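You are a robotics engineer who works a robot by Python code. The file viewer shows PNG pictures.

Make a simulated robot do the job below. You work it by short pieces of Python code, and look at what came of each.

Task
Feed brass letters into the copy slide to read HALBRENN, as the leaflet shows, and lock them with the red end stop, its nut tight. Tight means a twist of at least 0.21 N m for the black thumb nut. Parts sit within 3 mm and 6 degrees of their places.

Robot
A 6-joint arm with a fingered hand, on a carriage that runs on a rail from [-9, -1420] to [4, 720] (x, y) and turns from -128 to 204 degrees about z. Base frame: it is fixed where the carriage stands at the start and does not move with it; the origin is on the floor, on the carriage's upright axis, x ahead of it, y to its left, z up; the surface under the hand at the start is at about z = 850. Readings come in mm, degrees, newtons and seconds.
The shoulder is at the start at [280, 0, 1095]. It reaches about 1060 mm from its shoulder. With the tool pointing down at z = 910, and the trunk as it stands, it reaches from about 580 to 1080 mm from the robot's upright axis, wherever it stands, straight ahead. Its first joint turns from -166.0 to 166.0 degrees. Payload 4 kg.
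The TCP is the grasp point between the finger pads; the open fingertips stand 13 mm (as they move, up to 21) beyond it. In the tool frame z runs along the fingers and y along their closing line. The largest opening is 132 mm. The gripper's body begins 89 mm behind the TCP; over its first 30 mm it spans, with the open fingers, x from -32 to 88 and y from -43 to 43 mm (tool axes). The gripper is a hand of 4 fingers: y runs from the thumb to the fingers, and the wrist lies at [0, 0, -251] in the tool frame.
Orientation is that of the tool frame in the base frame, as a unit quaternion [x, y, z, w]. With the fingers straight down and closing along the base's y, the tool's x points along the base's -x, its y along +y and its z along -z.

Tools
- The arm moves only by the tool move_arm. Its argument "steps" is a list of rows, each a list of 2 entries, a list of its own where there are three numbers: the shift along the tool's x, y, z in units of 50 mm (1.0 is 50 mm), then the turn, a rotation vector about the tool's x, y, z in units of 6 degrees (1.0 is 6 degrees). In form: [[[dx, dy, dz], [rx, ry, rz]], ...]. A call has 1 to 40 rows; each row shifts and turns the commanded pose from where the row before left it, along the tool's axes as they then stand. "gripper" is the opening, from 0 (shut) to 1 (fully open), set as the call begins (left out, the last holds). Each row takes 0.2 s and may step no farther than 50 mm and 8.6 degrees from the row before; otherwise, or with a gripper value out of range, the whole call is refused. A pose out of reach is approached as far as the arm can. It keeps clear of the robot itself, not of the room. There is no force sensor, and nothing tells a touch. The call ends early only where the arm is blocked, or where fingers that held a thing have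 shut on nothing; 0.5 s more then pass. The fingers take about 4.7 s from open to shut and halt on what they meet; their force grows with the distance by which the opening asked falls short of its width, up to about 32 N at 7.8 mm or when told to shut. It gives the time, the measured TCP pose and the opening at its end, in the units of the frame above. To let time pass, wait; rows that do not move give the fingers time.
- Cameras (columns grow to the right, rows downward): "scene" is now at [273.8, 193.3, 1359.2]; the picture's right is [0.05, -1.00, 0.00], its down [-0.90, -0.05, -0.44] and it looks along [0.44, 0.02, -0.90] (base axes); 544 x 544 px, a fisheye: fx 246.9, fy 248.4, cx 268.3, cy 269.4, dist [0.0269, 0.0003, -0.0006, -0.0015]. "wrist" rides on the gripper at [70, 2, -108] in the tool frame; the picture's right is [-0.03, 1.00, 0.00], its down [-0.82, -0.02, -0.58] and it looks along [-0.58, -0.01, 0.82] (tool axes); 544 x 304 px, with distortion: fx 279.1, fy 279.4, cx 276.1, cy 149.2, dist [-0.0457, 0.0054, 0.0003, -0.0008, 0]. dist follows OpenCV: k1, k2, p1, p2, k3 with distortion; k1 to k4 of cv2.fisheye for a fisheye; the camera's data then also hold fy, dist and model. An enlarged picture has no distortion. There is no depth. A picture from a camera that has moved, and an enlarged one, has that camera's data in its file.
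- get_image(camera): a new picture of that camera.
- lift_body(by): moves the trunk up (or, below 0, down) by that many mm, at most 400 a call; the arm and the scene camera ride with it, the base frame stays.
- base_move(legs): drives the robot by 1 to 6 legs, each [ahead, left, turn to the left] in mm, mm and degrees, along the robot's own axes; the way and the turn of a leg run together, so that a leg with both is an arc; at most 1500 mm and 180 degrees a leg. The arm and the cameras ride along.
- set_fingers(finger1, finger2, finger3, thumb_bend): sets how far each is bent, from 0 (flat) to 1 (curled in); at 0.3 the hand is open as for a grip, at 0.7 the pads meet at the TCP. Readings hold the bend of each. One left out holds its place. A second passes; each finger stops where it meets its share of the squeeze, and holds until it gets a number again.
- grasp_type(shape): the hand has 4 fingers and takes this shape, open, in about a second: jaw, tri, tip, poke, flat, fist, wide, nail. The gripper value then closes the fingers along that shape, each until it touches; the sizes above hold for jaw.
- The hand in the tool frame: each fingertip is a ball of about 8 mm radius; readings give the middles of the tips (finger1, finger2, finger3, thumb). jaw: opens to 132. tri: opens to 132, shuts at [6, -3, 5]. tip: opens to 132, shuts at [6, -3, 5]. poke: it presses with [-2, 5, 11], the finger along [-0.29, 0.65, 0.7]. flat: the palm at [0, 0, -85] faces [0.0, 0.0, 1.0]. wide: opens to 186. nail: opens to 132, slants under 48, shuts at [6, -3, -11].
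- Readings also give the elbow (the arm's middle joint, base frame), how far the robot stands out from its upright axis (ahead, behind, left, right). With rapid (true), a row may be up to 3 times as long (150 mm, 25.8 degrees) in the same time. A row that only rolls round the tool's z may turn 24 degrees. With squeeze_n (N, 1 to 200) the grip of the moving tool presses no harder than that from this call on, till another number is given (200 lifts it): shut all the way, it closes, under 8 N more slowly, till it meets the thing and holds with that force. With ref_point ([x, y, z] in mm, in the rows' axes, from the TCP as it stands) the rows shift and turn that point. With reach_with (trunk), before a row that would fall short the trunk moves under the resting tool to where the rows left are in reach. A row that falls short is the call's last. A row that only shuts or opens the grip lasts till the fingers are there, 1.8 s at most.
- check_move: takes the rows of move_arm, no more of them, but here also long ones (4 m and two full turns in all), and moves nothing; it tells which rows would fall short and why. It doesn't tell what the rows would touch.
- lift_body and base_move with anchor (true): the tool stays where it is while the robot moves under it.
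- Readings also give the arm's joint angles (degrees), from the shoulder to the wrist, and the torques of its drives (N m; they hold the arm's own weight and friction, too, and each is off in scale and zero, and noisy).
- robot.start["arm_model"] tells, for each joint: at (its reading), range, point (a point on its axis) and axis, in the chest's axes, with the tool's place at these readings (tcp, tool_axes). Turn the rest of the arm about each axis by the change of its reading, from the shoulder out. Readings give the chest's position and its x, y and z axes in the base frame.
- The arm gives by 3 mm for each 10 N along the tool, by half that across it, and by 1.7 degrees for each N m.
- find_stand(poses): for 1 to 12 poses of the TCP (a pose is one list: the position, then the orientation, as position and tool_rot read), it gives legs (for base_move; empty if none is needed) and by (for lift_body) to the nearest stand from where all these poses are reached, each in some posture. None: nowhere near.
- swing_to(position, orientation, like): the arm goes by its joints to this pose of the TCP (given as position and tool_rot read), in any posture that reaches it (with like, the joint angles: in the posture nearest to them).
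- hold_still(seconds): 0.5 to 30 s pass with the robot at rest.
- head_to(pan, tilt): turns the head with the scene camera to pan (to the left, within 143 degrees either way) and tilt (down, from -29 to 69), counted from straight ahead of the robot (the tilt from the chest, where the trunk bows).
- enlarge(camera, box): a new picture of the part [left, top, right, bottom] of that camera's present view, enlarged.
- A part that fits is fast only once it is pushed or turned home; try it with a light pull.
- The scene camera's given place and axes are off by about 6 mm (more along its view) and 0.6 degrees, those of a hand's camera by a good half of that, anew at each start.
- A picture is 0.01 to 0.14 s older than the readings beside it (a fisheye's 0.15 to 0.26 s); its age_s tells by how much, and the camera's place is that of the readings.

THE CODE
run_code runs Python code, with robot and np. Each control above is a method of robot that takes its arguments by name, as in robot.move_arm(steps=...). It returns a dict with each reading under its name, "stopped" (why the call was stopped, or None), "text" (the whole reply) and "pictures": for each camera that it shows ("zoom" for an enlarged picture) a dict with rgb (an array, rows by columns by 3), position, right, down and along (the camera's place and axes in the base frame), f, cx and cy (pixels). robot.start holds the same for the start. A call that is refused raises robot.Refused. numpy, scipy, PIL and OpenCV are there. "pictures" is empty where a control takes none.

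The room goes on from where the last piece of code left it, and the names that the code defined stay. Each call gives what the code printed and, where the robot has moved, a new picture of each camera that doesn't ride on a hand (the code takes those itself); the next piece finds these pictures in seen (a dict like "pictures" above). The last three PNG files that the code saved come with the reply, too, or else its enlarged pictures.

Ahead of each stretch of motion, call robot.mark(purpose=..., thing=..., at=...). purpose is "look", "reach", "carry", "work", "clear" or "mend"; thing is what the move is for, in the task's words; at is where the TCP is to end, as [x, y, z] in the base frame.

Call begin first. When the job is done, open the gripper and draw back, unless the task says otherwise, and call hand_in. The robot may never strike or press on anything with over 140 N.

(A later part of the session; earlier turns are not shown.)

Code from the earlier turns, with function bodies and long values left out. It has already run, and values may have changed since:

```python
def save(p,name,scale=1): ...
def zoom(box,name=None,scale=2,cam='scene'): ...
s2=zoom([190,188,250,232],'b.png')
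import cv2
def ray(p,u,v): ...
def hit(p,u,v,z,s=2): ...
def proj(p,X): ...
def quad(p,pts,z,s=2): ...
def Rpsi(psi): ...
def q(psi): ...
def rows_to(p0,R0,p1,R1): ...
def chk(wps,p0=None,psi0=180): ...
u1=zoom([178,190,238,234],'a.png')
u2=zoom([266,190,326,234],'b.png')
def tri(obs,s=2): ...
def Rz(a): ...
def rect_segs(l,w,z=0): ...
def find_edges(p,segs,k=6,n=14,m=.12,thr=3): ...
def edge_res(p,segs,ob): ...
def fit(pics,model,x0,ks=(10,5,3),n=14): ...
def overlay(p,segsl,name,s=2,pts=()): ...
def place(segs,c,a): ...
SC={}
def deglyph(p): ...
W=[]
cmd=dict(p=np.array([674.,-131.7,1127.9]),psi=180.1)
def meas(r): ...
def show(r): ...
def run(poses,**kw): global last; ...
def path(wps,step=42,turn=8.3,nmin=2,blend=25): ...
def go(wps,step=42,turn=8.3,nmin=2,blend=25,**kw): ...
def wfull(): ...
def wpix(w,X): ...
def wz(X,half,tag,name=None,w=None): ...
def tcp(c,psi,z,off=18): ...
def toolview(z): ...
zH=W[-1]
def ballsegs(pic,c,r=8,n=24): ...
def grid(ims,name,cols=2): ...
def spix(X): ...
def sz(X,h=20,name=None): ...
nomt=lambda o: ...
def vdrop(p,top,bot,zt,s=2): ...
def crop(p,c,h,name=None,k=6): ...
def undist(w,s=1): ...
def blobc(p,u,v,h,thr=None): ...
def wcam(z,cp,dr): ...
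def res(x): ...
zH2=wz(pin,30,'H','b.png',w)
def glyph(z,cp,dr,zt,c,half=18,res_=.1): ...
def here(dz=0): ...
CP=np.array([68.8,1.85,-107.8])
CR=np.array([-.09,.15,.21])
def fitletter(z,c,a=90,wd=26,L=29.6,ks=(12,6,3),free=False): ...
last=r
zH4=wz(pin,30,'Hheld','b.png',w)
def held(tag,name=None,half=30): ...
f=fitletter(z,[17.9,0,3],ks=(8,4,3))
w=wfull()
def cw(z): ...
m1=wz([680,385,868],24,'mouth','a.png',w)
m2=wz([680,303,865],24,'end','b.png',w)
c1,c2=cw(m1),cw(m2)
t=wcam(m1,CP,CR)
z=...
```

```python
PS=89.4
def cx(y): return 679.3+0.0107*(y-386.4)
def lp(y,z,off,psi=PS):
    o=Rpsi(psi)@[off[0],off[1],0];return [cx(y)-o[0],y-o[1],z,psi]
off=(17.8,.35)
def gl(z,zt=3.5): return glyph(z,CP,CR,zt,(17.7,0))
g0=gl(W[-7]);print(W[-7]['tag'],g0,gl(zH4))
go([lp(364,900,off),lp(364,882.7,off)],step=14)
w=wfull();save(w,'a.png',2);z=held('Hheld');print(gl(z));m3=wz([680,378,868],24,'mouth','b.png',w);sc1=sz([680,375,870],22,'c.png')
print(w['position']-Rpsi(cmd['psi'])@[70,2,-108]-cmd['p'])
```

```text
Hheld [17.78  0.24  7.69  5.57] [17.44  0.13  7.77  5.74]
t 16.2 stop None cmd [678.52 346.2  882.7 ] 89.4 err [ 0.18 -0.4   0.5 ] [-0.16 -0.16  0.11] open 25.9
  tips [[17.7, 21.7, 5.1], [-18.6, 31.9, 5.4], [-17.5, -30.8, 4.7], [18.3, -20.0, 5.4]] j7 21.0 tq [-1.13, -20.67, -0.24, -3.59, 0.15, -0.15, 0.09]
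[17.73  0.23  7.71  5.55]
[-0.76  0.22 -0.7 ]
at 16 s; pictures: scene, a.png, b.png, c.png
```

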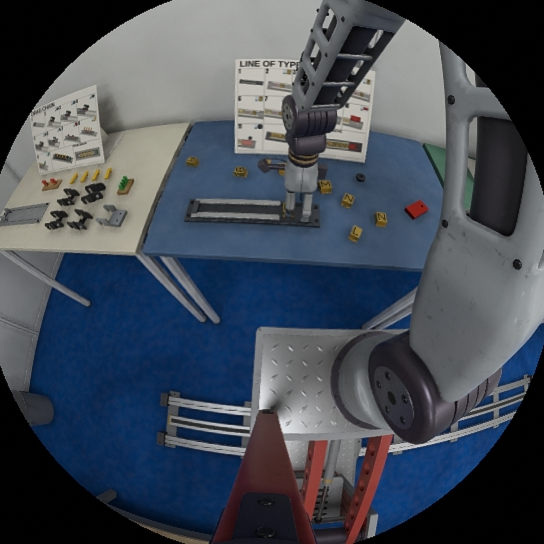

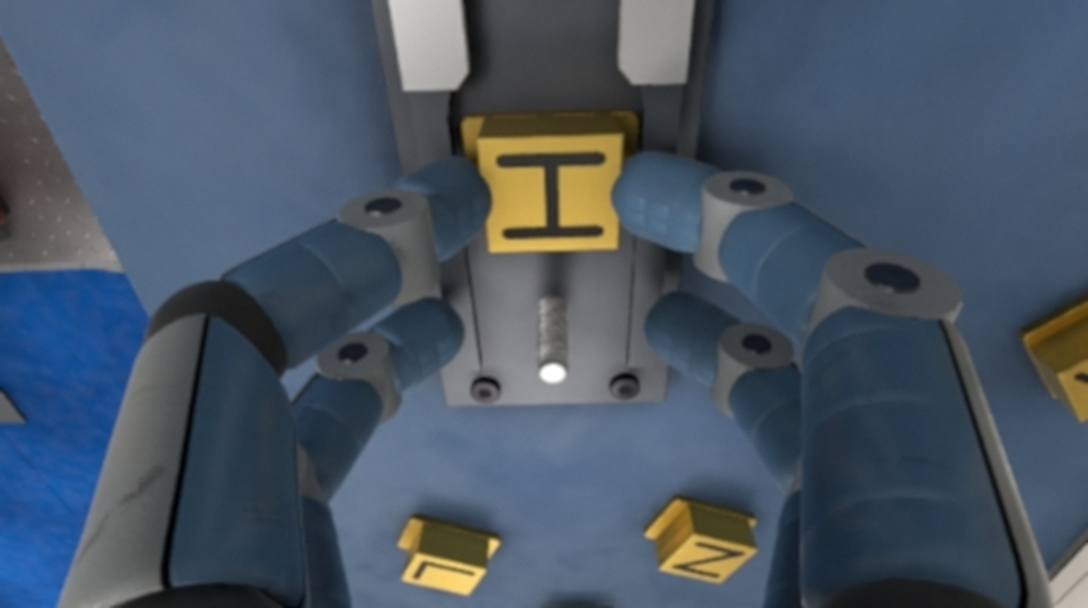

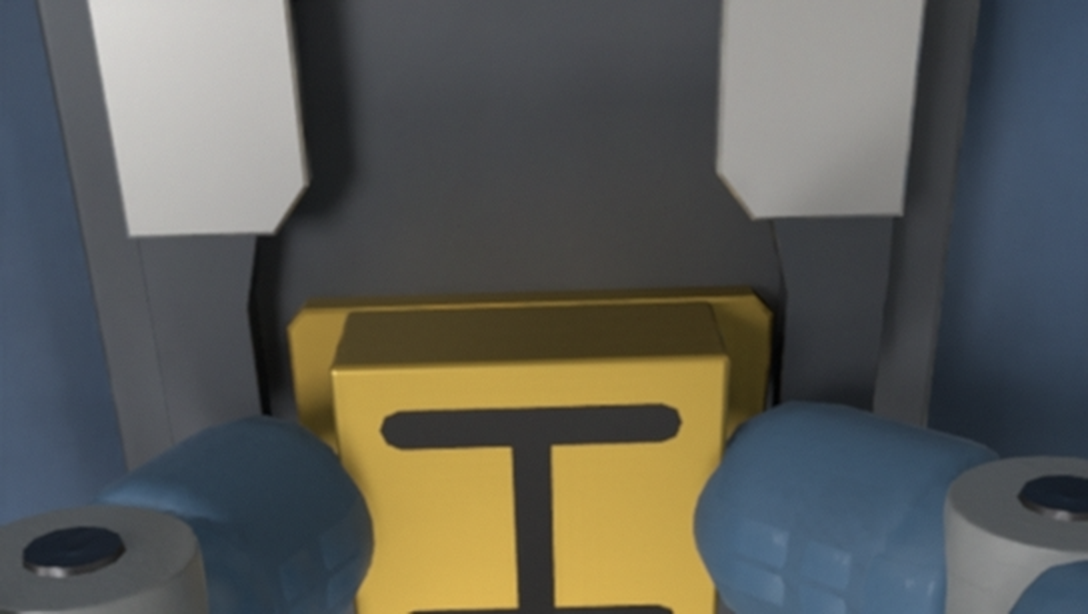

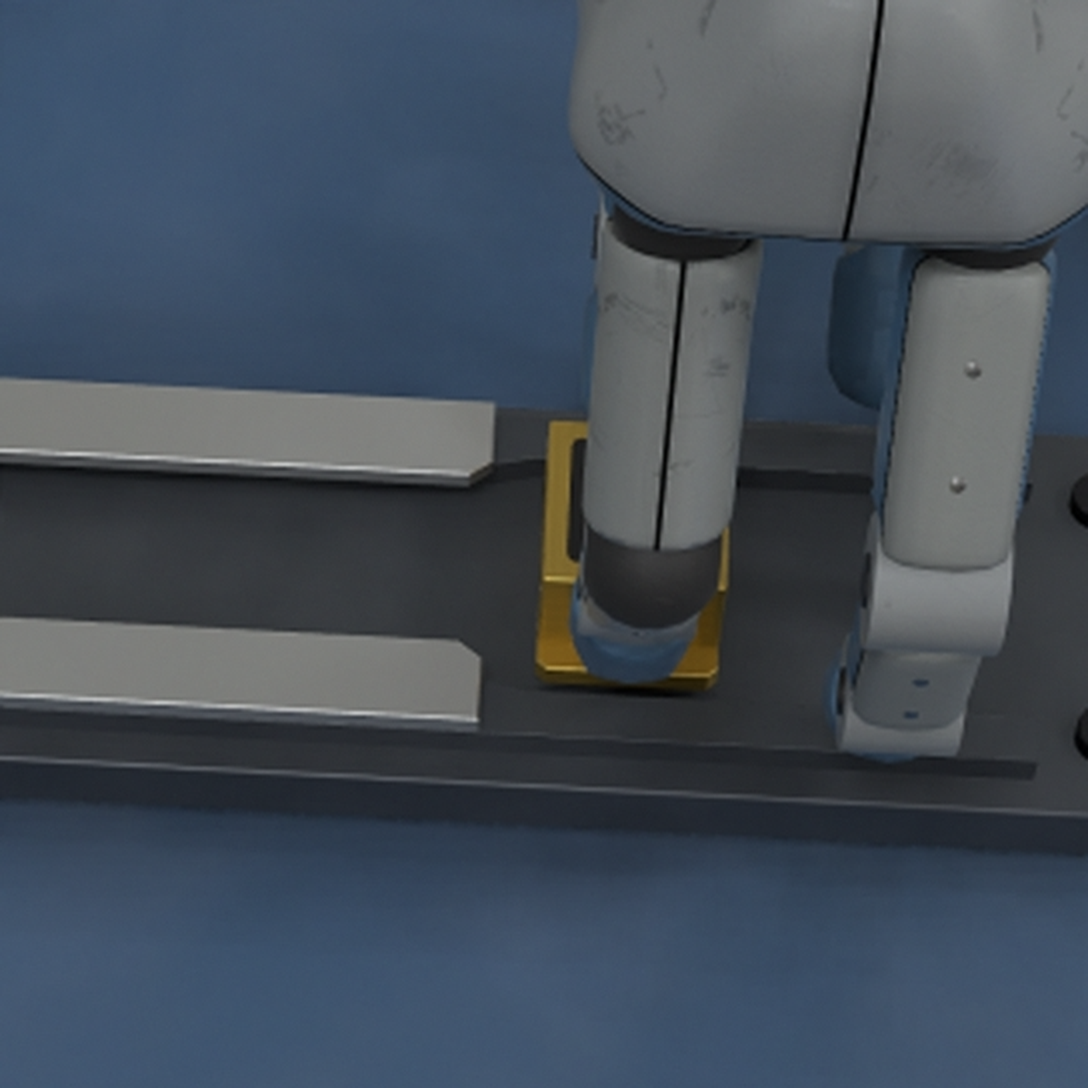

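```python
c3=cw(m3)
for fl in (860,861,862):
    L_=np.array([hit(c3,u,v,fl+7.4) for u,v in[(129,236),(275,232),(308,182),(717,172),(753,218),(903,215)]])
    print(fl,'lips',(L_[0]+L_[5])/2,L_[5]-L_[0],(L_[2]+L_[3])/2,L_[3]-L_[2])
a,b=hit(c3,289,328,865.2),hit(c3,773,315,865.2);print('flange',(a+b)/2,b-a);a,b=hit(c3,333,371,879.2),hit(c3,729,358,879.2);print('top',(a+b)/2,b-a)
# scene
lipS=lambda v:np.array([[[v[0]+s*d,390,870.5],[v[0]+s*d+.5,440,870.5]] for s,d in((1,v[1]),(-1,v[2]))])
x_,_,_=fit([sc1],lambda v:lipS([v[0],30.3,15.8]),[679.2],ks=(5,3));print('lip centre',x_)
for zt in (880,881,882,883): print(zt-863.1,(hit(sc1,565,421,zt)+hit(sc1,560,579,zt))/2,hit(sc1,565,421,zt)-hit(sc1,560,579,zt),hit(sc1,560,670,zt-14)[0]+20)
```

```text
860 lips [678.31 384.14 867.4 ] [60.64 -0.85  0.  ] [678.3  387.74 867.4 ] [31.48 -0.54  0.  ]
861 lips [678.34 384.39 868.4 ] [60.15 -0.85  0.  ] [678.32 387.96 868.4 ] [31.23 -0.53  0.  ]
862 lips [678.36 384.64 869.4 ] [59.66 -0.84  0.  ] [678.34 388.18 869.4 ] [30.97 -0.53  0.  ]
flange [679.21 375.91 865.2 ] [39.99 -0.54  0.  ]
top [679.29 377.07 879.2 ] [29.56 -0.21  0.  ]
lip centre [679.17]
16.899999999999977 [682.81 373.42 880.  ] [30.11  0.01  0.  ] 681.9984818923099
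17.899999999999977 [681.96 373.45 881.  ] [30.05  0.01  0.  ] 681.2136106800383
18.899999999999977 [681.11 373.49 882.  ] [29.99  0.01  0.  ] 680.4287394677668
19.899999999999977 [680.26 373.53 883.  ] [29.92  0.01  0.  ] 679.6438682554954
at 16 s; pictures: none, as the robot has not moved
```

```python
def cx(y): return 678.4+0.0107*(y-385)
robot.mark(purpose='work',thing='brass letter H',at=lp(585,880.4,off)[:3])
run([lp(365,881,off),lp(369,880.3,off)])
w=wfull();z=held('Hheld');print(gl(z));m3=wz([680,380,868],24,'mouth','b.png',w);sc1=sz([680,375,870],22,'c.png')
print(w['position']-Rpsi(cmd['psi'])@[70,2,-108]-cmd['p'])
def lipmodel(v,l0=5,l1=22,end=True):
    S=[]
    for s in(1,-1):
        S+=[[[s*30.2,1,0],[s*30.2,l1,0]],[[s*15.7,l0,0],[s*15.7,l1,0]]]
        if end:S+=[[[s*19.5,0,0],[s*29.5,0,0]]]
    return place(np.array(S,float),v[:3],v[3])
print(fit([cw(m3)],lipmodel,[678.4,384.4,868,-.7],ks=(14,6,3))[0],fit([c3],lipmodel,[678.4,384.4,868,-.7],ks=(14,6,3))[0])
```

```text
t 16.9 stop None cmd [677.69 351.2  880.3 ] 89.4 err [-0.89 -0.    2.5 ] [ 0.08 -0.08 -0.05] open 25.9
  tips [[17.7, 21.7, 5.1], [-18.6, 31.9, 5.4], [-17.5, -30.8, 4.7], [18.3, -20.0, 5.4]] j7 21.4 tq [-2.16, -18.82, -0.7, -4.02, 0.18, -0.14, 0.24]
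[17.25  0.41  7.76  5.59]
[-1.93  0.82  2.6 ]
[678.53 384.72 866.01  -0.61] [678.22 384.29 867.66  -0.69]
at 17 s; pictures: scene, b.png, c.png
```

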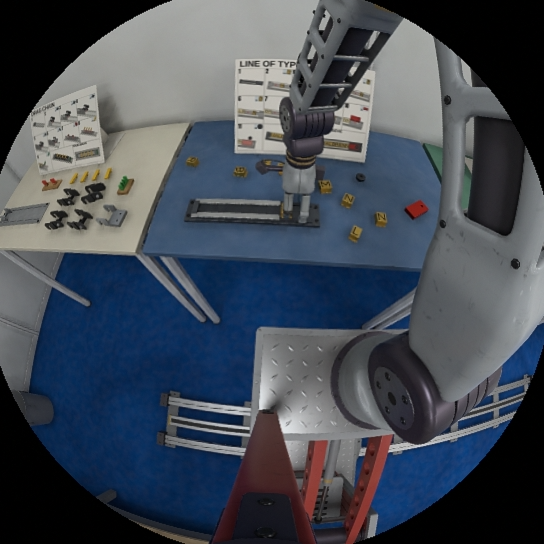

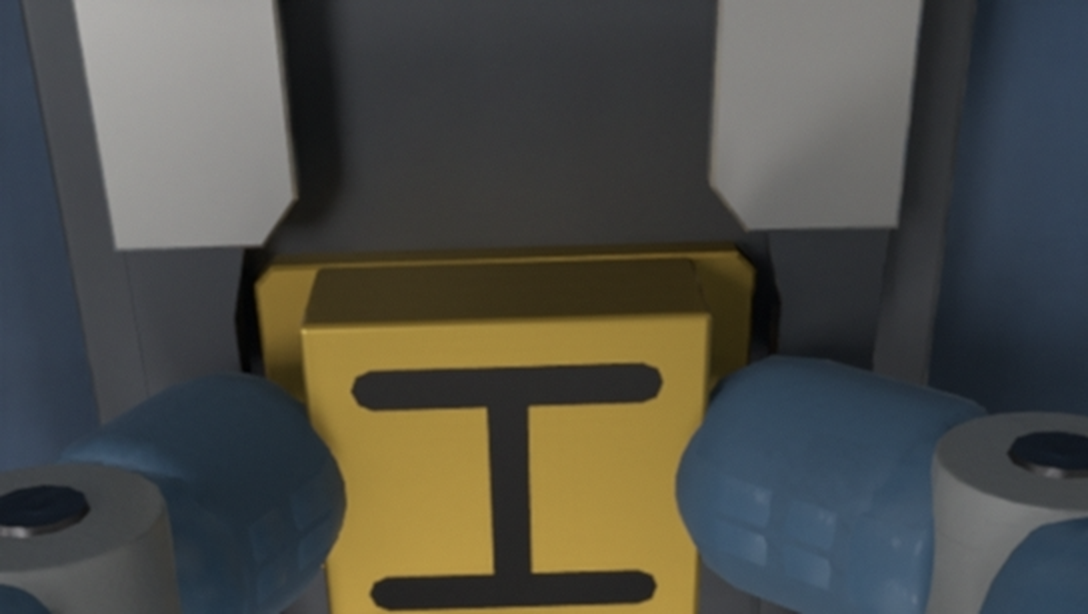

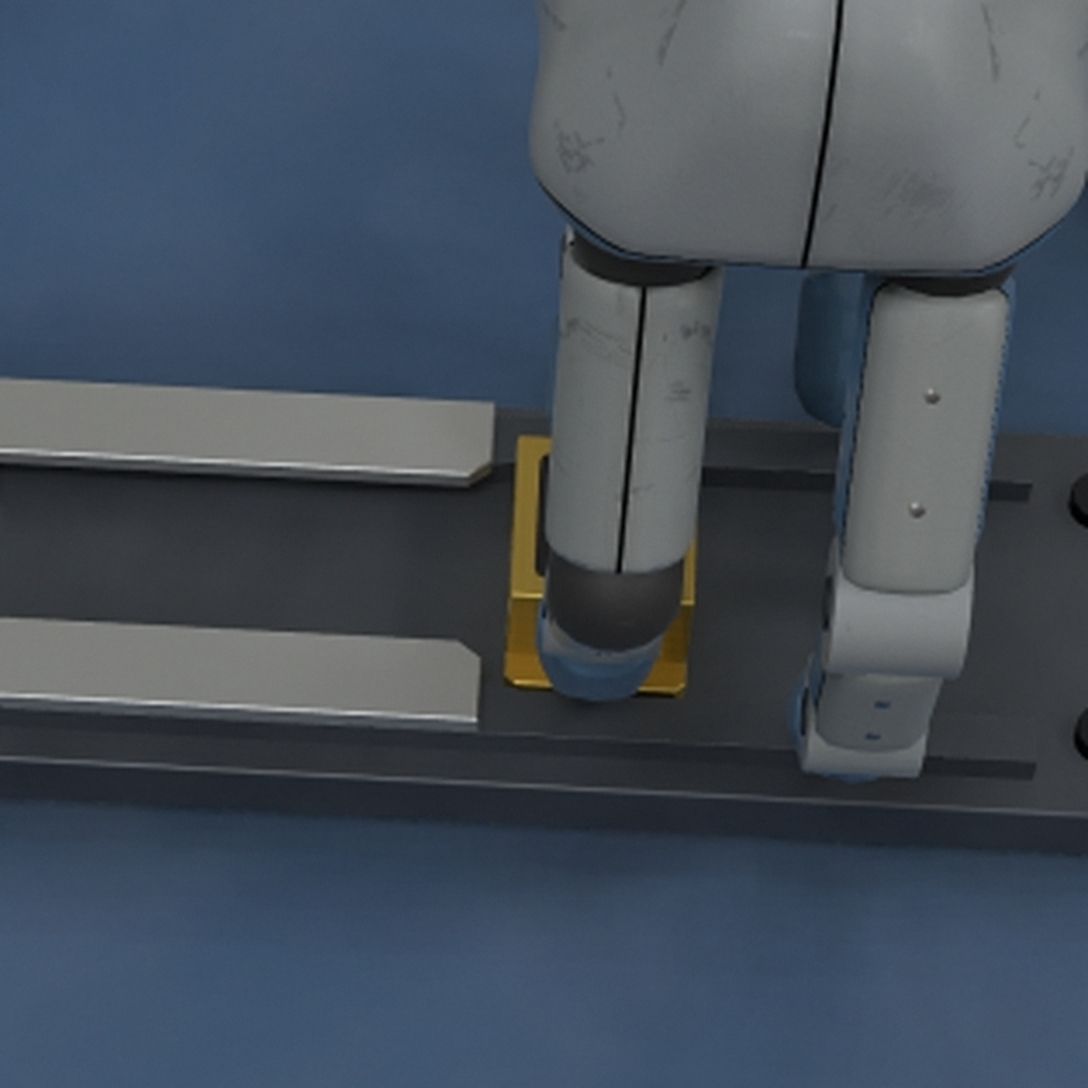

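```python
w=wfull();z=held('Hheld');print(gl(z));m4=wz([680,380,868],24,'mouth',None,w);sc2=sz([680,375,870],22)
print(w['position']-Rpsi(cmd['psi'])@[70,2,-108]-cmd['p'],w['age_s'],m4['age_s'],sc2['age_s'],sc1['age_s'])
x=fit([cw(m4)],lipmodel,[678.4,384.4,868,-.7],ks=(14,6,3))[0];print(x)
print(cv2.phaseCorrelate(sc1['rgb'][20:280,280:520,0].astype(float),sc2['rgb'][20:280,280:520,0].astype(float)))
overlay(cw(m4),[lipmodel(x)],'a.png');crop(sc2,(580,580),90,'b.png',5)
```

```text
[17.26  0.41  7.76  5.59]
[-1.93  0.82  2.6 ] 0.102 0.102 0.233 0.233
[678.53 384.71 866.01  -0.61]
((-0.009317838362946418, 0.0041183060853882125), 0.9573687810433299)
at 17 s; pictures: a.png, b.png
```

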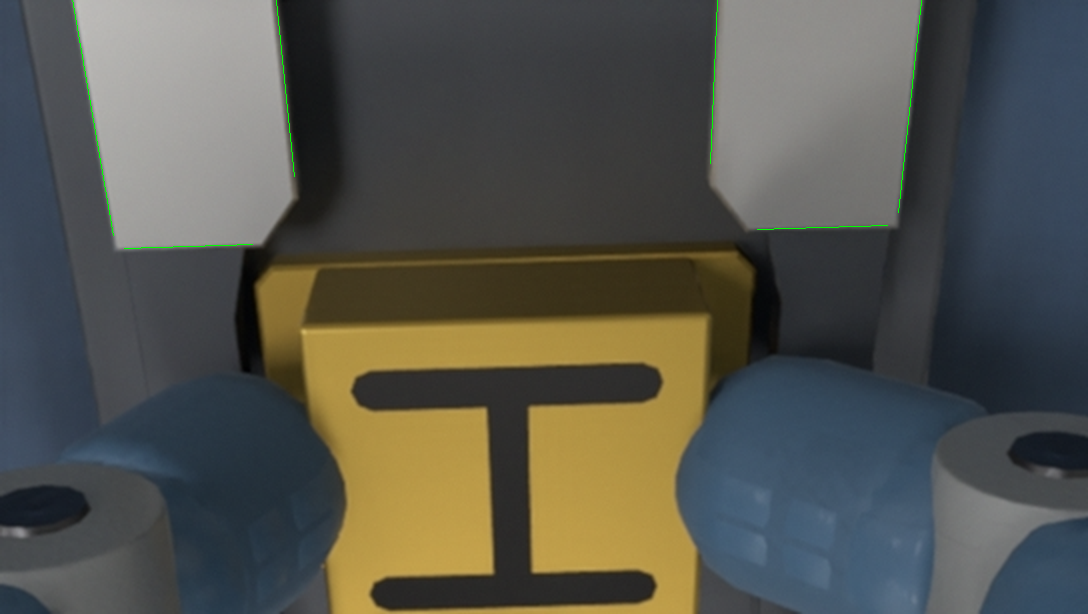

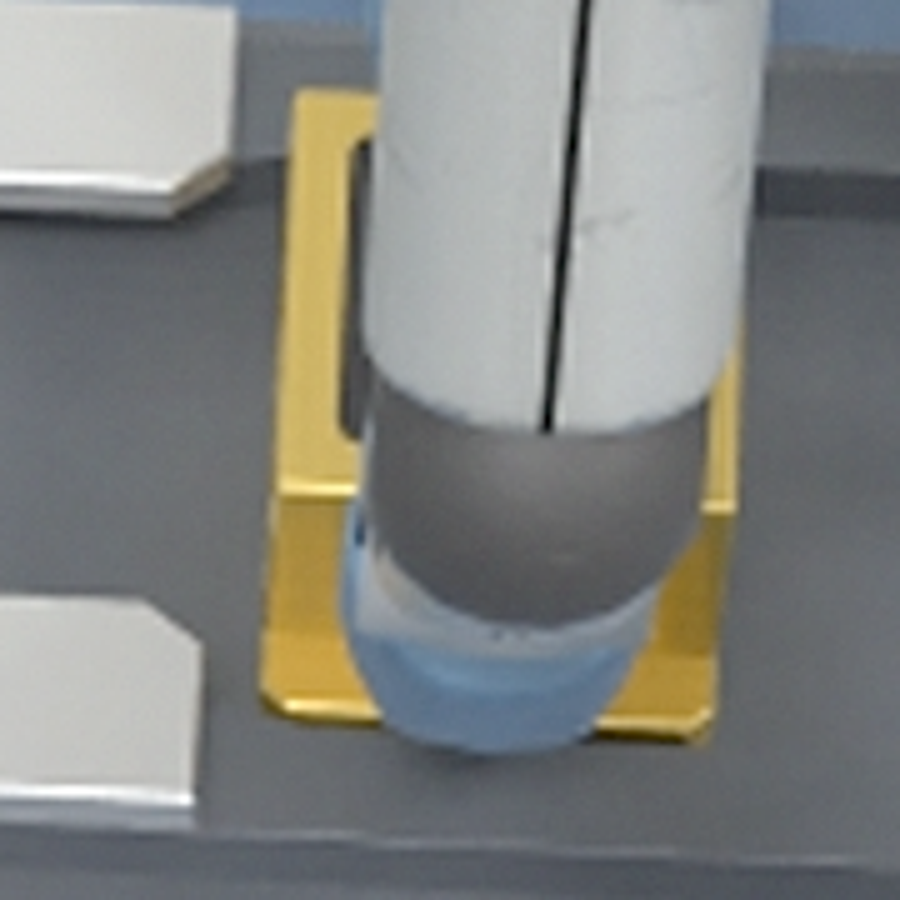

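```python
run([lp(y,881,off) for y in (373,378,385,393,401,407)])
w=wfull();z=held('Hheld');print(gl(z));save(w,'a.png',2);sc1=sz([680,390,870],22,'c.png')
print(w['position']-Rpsi(cmd['psi'])@[70,2,-108]-cmd['p'])
```

```text
t 18.6 stop None cmd [678.1 389.2 881. ] 89.4 err [-1.4 -1.1  1.1] [ 0.08 -0.08 -0.05] open 25.9
  tips [[17.7, 21.7, 5.1], [-18.6, 31.9, 5.4], [-17.5, -30.8, 4.7], [18.3, -20.0, 5.4]] j7 26.0 tq [-1.41, -19.59, -0.53, -3.36, 0.16, -0.16, 0.09]
[17.21  0.39  7.76  5.6 ]
[-1.33 -0.88  1.5 ]
at 19 s; pictures: scene, a.png, c.png
```

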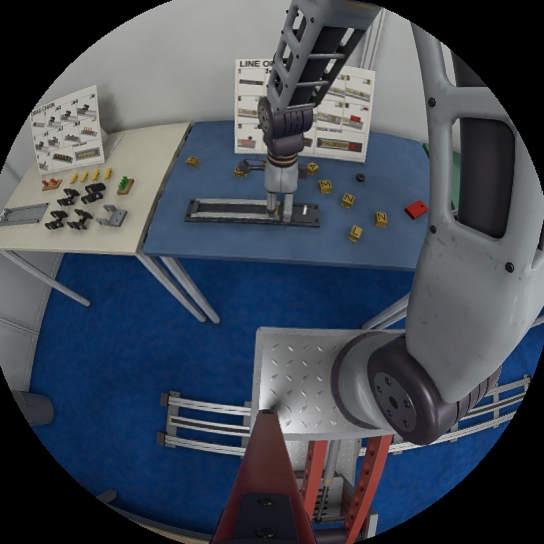

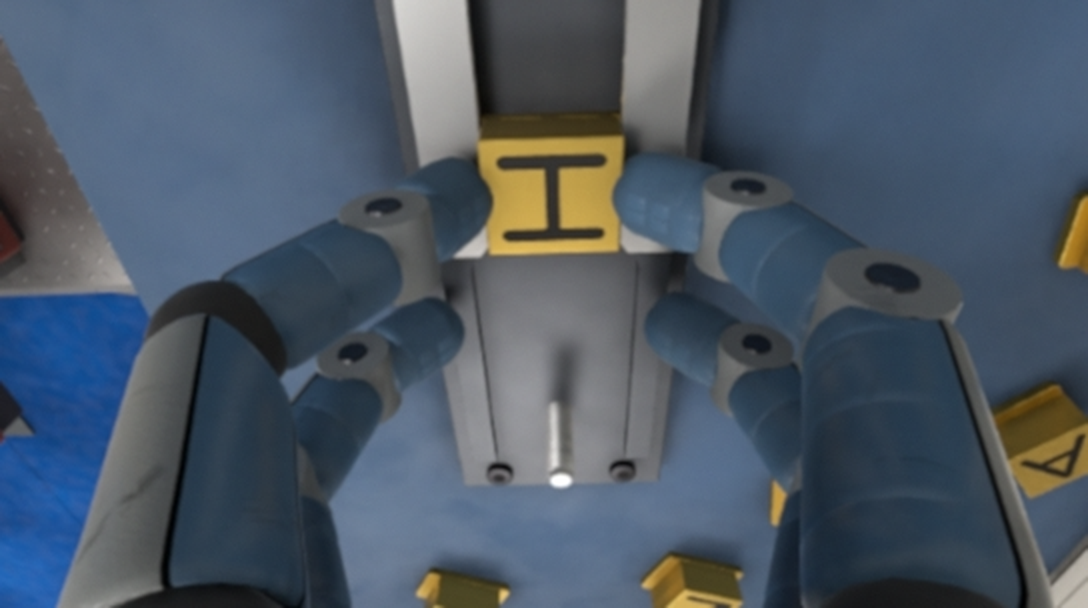

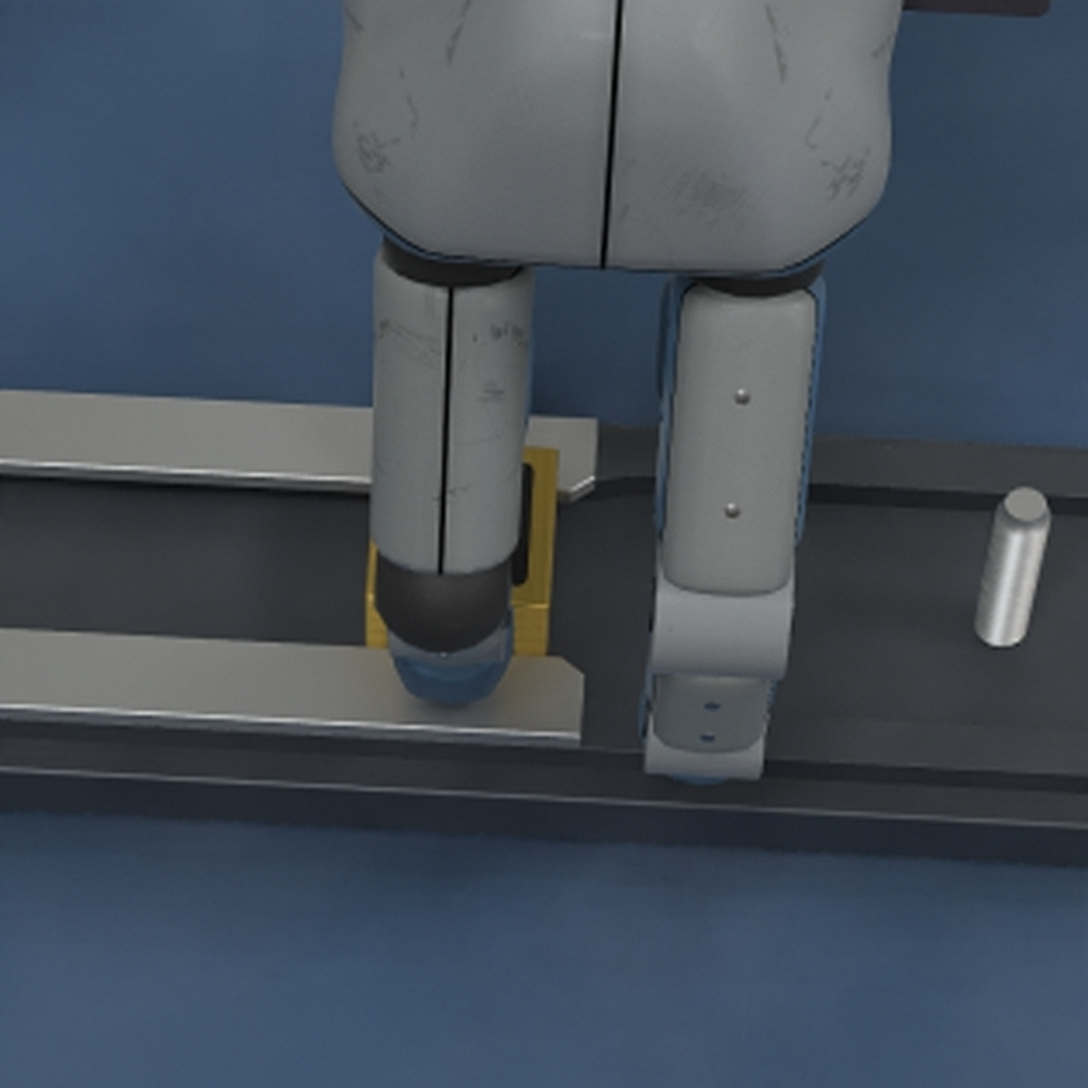

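```python
def cx(y): return 678.2+0.0107*(y-385)
go([lp(574,881.5,off)],step=16)
w=wfull();z=held('Hheld');print(gl(z));m5=wz([680,592,868],24,'head','b.png',w);save(w,'a.png',2);sc1=sz([680,580,870],22,'c.png')
print(w['position']-Rpsi(cmd['psi'])@[70,2,-108]-cmd['p'])
zB=wz([827,509,870],32,'B',None,w)
```

```text
t 21.5 stop None cmd [679.69 556.2  881.5 ] 89.4 err [-1.19  0.7   0.5 ] [ 0.08 -0.08  0.2 ] open 25.9
  tips [[17.8, 20.1, 5.2], [-18.6, 31.9, 5.4], [-17.5, -30.8, 4.7], [17.7, -20.6, 4.7]] j7 42.3 tq [-0.59, -25.46, -0.22, -6.75, -0.03, -0.89, 0.1]
[17.16 -0.58  7.76  5.61]
[-0.62 -0.18  2.5 ]
at 22 s; pictures: scene, b.png, a.png, c.png
```

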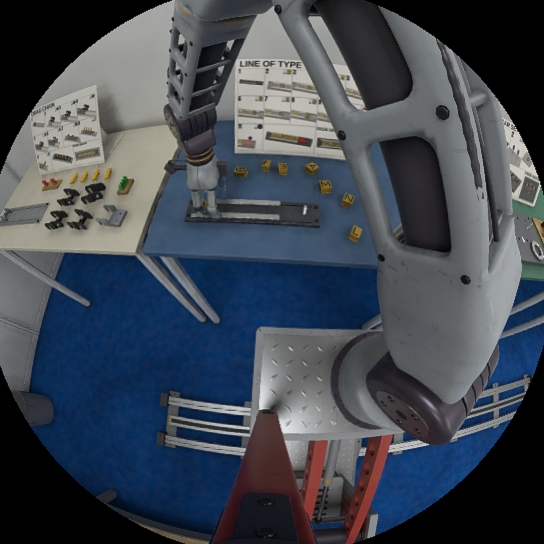

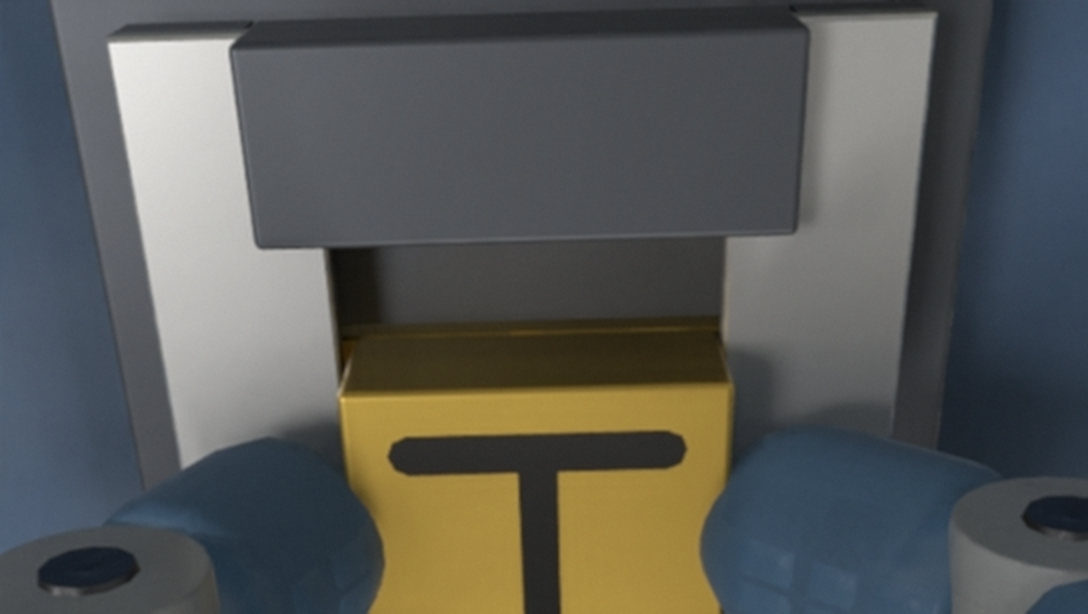

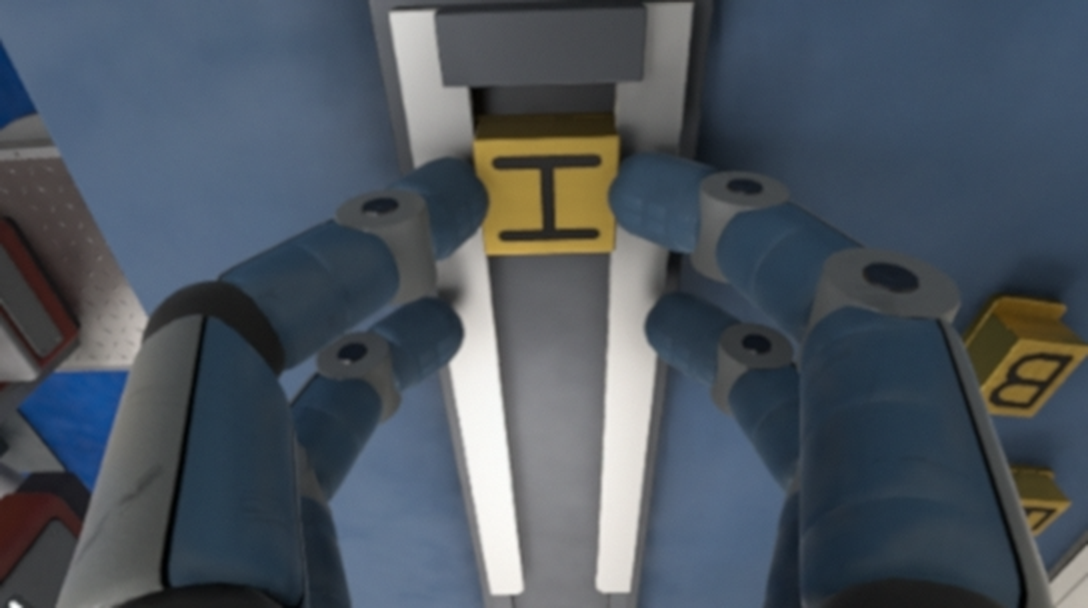

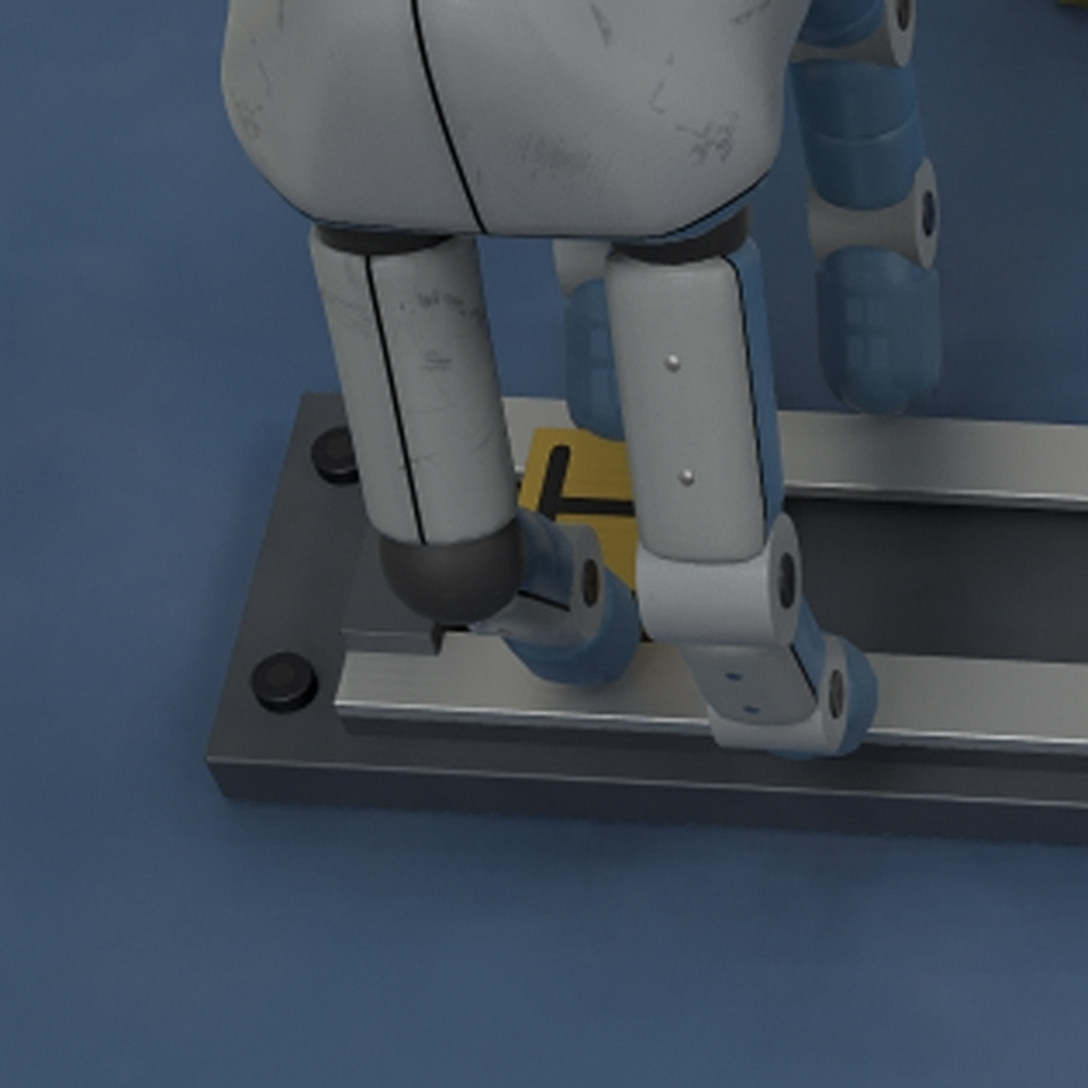

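```python
c5=cw(m5);a,b=hit(c5,257,247,871.5),hit(c5,796,233,871.5);print('head',(a+b)/2,b-a);hd=(a+b)/2
a,b=hit(c5,108,44,867),hit(c5,937,14,867);print('lips',(a+b)/2,b-a)
a,b=hit(c5,340,398,878.8),hit(c5,733,383,878.8);print('top',(a+b)/2,b-a);fr=(a+b)/2
gap=hd[1]-fr[1]-.4;print(gap)
def cx(y): return 678.1+0.003*(y-385)
assert 8<gap<14
run([lp(574+gap*.5,881.6,off),lp(574+gap-1,881.6,off),lp(574+gap+1.0,881.6,off)])
w=wfull();z=held('Hheld');print(gl(z));m6=wz([680,595,868],24,'head','b.png',w)
```

```text
head [679.2  596.11 871.5 ] [40.74 -0.62  0.  ]
lips [679.44 609.74 867.  ] [60.39 -0.48  0.  ]
top [679.61 587.04 878.8 ] [29.51 -0.05  0.  ]
8.668715308241508
t 22.4 stop None cmd [678.16 565.87 881.6 ] 89.4 err [-0.76 -0.67  1.4 ] [ 0.08 -0.08  0.11] open 25.9
  tips [[17.8, 20.8, 5.7], [-18.6, 31.9, 5.4], [-17.5, -30.8, 4.7], [18.0, -19.8, 5.4]] j7 43.3 tq [-2.16, -24.21, -0.78, -4.76, 0.31, -0.2, 0.12]
[17.04  0.24  7.75  5.64]
at 22 s; pictures: scene, b.png
```

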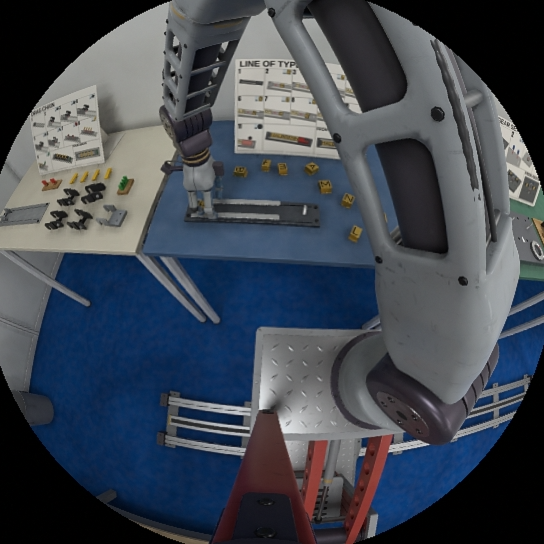

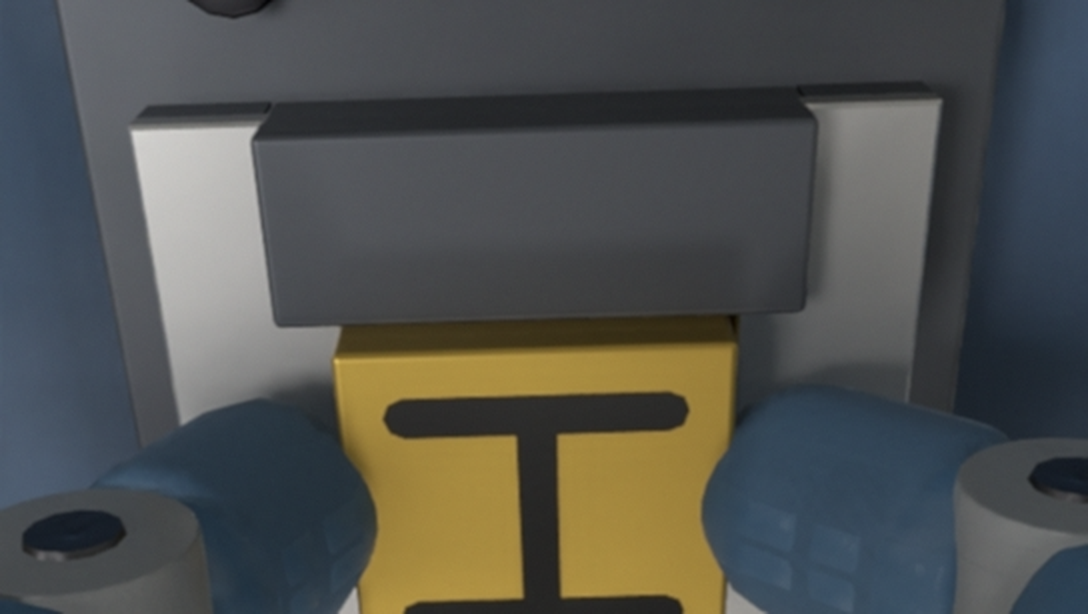

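```python
OPEN=46/132
EST=dict(A=(854.8,295.8,-48.8,28.6),L=(628,193.5,-26.8,22.3),B=(825.8,507.5,-99.8,24.8),R=(878,669.5,-107.8,25.5),E=(846,384.3,190,23.3),N1=(736.5,200.4,-25.05,27.3),N2=(682.3,114,-1.83,27.3))
print('B',fit([cw(zB)],lambda v:place(rect_segs(v[3],v[4]),[v[0],v[1],869.5],v[2]),[826,508,-99.8,29.6,24.8],ks=(14,8,4))[0])
def leave_to(target,thing,at,via=(),g=OPEN):
    robot.mark(purpose='clear',thing=CUR,at=here(22)[:3])
    run([here(),here(1),here(8),here(22)],gripper=g)
    robot.mark(purpose='reach',thing=thing,at=at)
    go([here(18),*via,target],step=45)
def locate(n,name='b.png'):
    x,y,a,wd=EST[n];z=wz([x,y,869.5],32,n,None);c=cw(z)
    mod=lambda v:place(rect_segs(v[3],v[4]),[v[0],v[1],869.5],v[2])
    v=fit([c],lambda v:mod([*v,29.6,wd]),[x,y,a],ks=(16,10,5),n=24)[0]
    v=fit([c],mod,[*v,29.6,wd],ks=(5,3),n=24)[0];overlay(c,[mod(v)],name);print(n,v);return v
CUR='brass letter H'
x,y,a,_=EST['A'];leave_to(tcp((x,y),90+a,903),'brass letter A',tcp((x,y),90+a,873)[:3])
v=locate('A');w=wfull();save(w,'a.png',2);sz([680,580,870],22,'c.png');
```

```text
B [ 821.57  505.17 -100.07   29.4    24.71]
t 24.5 stop None cmd [678.16 565.87 903.6 ] 89.4 err [-0.16  0.73  0.7 ] [ 0.08 -0.08  0.28] open 46.4
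  tips [[18.0, 31.2, 4.7], [-18.6, 31.9, 5.4], [-17.5, -30.8, 4.7], [18.8, -31.2, 5.1]] j7 43.4 tq [-0.95, -25.7, -0.66, -5.67, 0.03, -0.1, 0.18]
t 27.1 stop None cmd [841.26 283.94 903.  ] 41.2 err [-1.36 -0.74  1.  ] [-0.12  0.32  0.02] open 46.4
  tips [[18.0, 31.2, 4.7], [-18.6, 31.9, 5.4], [-17.5, -30.8, 4.7], [18.8, -31.2, 5.1]] j7 57.5 tq [-1.52, -26.55, -0.71, -6.04, -0.09, -0.15, 0.09]
A [856.49 295.2  -48.75  29.67  28.6 ]
at 27 s; pictures: scene, b.png, a.png, c.png
```

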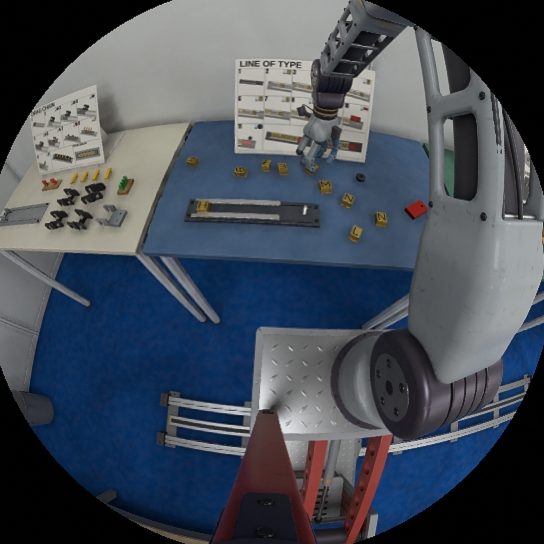

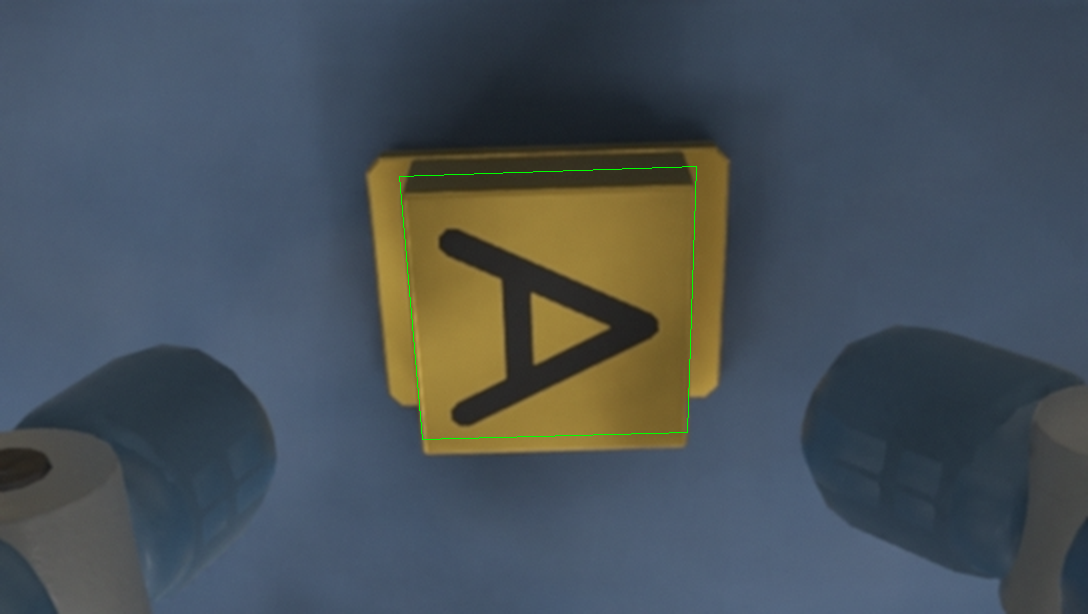

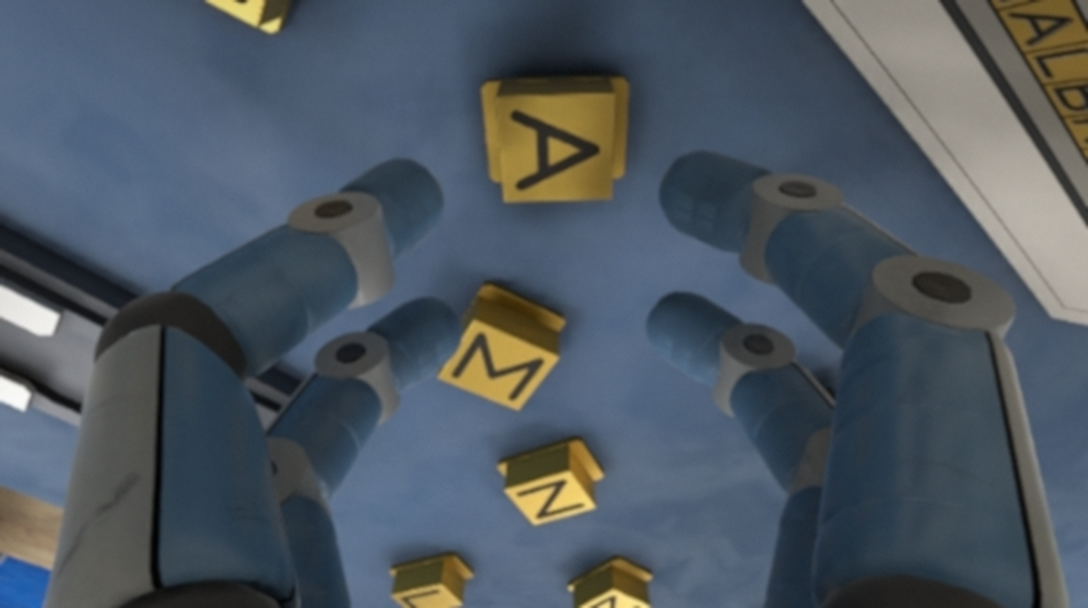

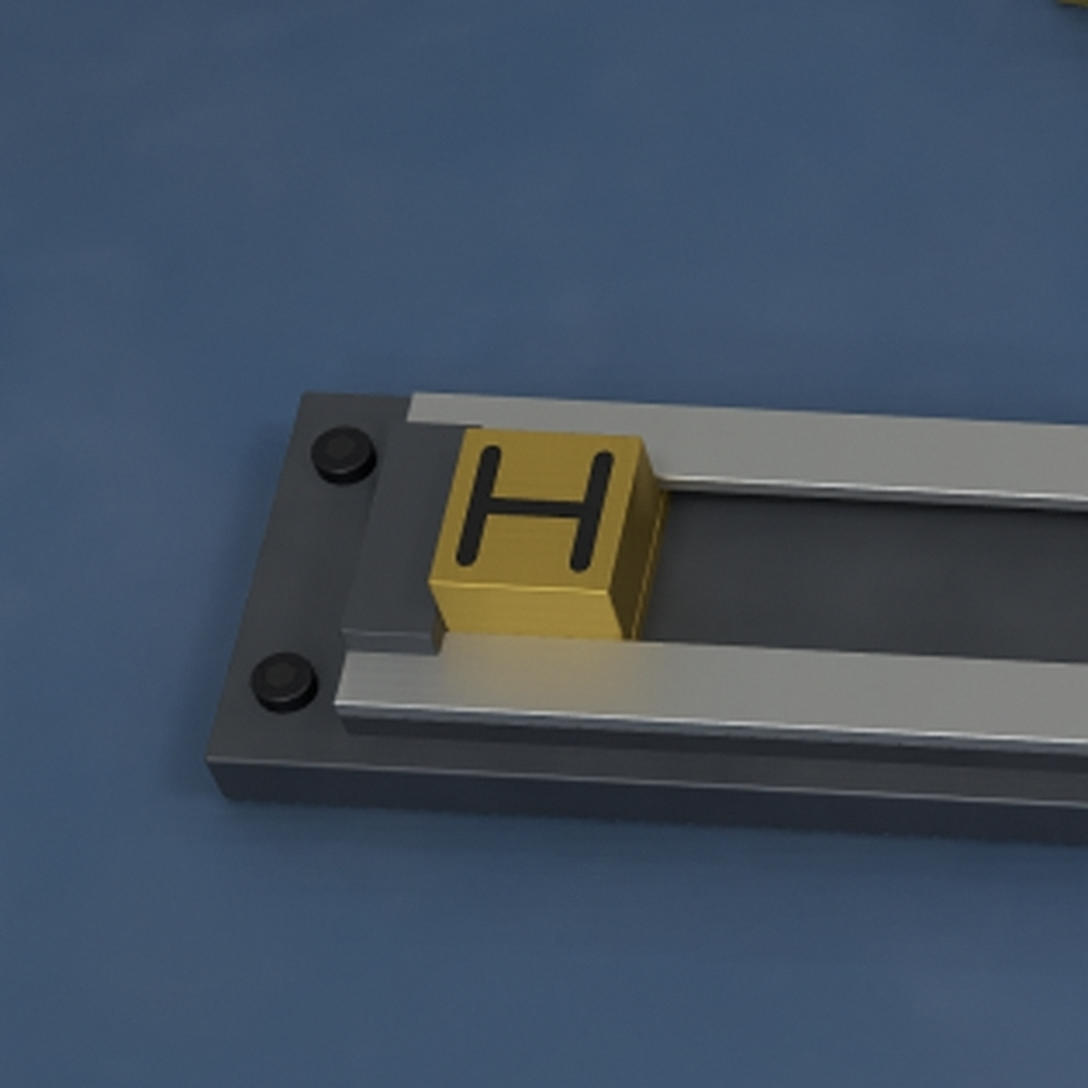

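```python
def lmodel(v,near=True):
    x,y,z,a,wd=v;h=wd/2
    S=[[[-14.8,-h,0],[14.8,-h,0]],[[20,-h+2,-14],[20,h-2,-14]],[[-20,-h+2,-14],[-20,h-2,-14]]]
    if near:S+=[[[-14.8,h,0],[14.8,h,0]]]
    return place(np.array(S),[x,y,z],a)
def locate(n,name='b.png',z=None,est=None):
    x,y,a,wd=est or EST[n];z=z or wz([x,y,869.5],32,n,None);c=cw(z)
    v=fit([c],lambda v:lmodel([v[0],v[1],869.5,v[2],wd],False),[x,y,a],ks=(20,12,5),n=24)[0]
    v=fit([c],lmodel,[v[0],v[1],869.5,v[2],wd],ks=(4,3),n=24)[0];overlay(c,[lmodel(v)],name);print(n,v);return v
locate('H',None,zH2,(913,45,-74.7,26.5));locate('H',None,zH,(913,45,-74.7,26.5))
v=locate('A')
```

```text
H [913.33  45.49 869.62 -74.82  26.78]
H [913.29  45.4  869.1  -74.74  26.21]
A [854.6  293.64 868.33 -48.82  28.34]
at 27 s; pictures: b.png
```

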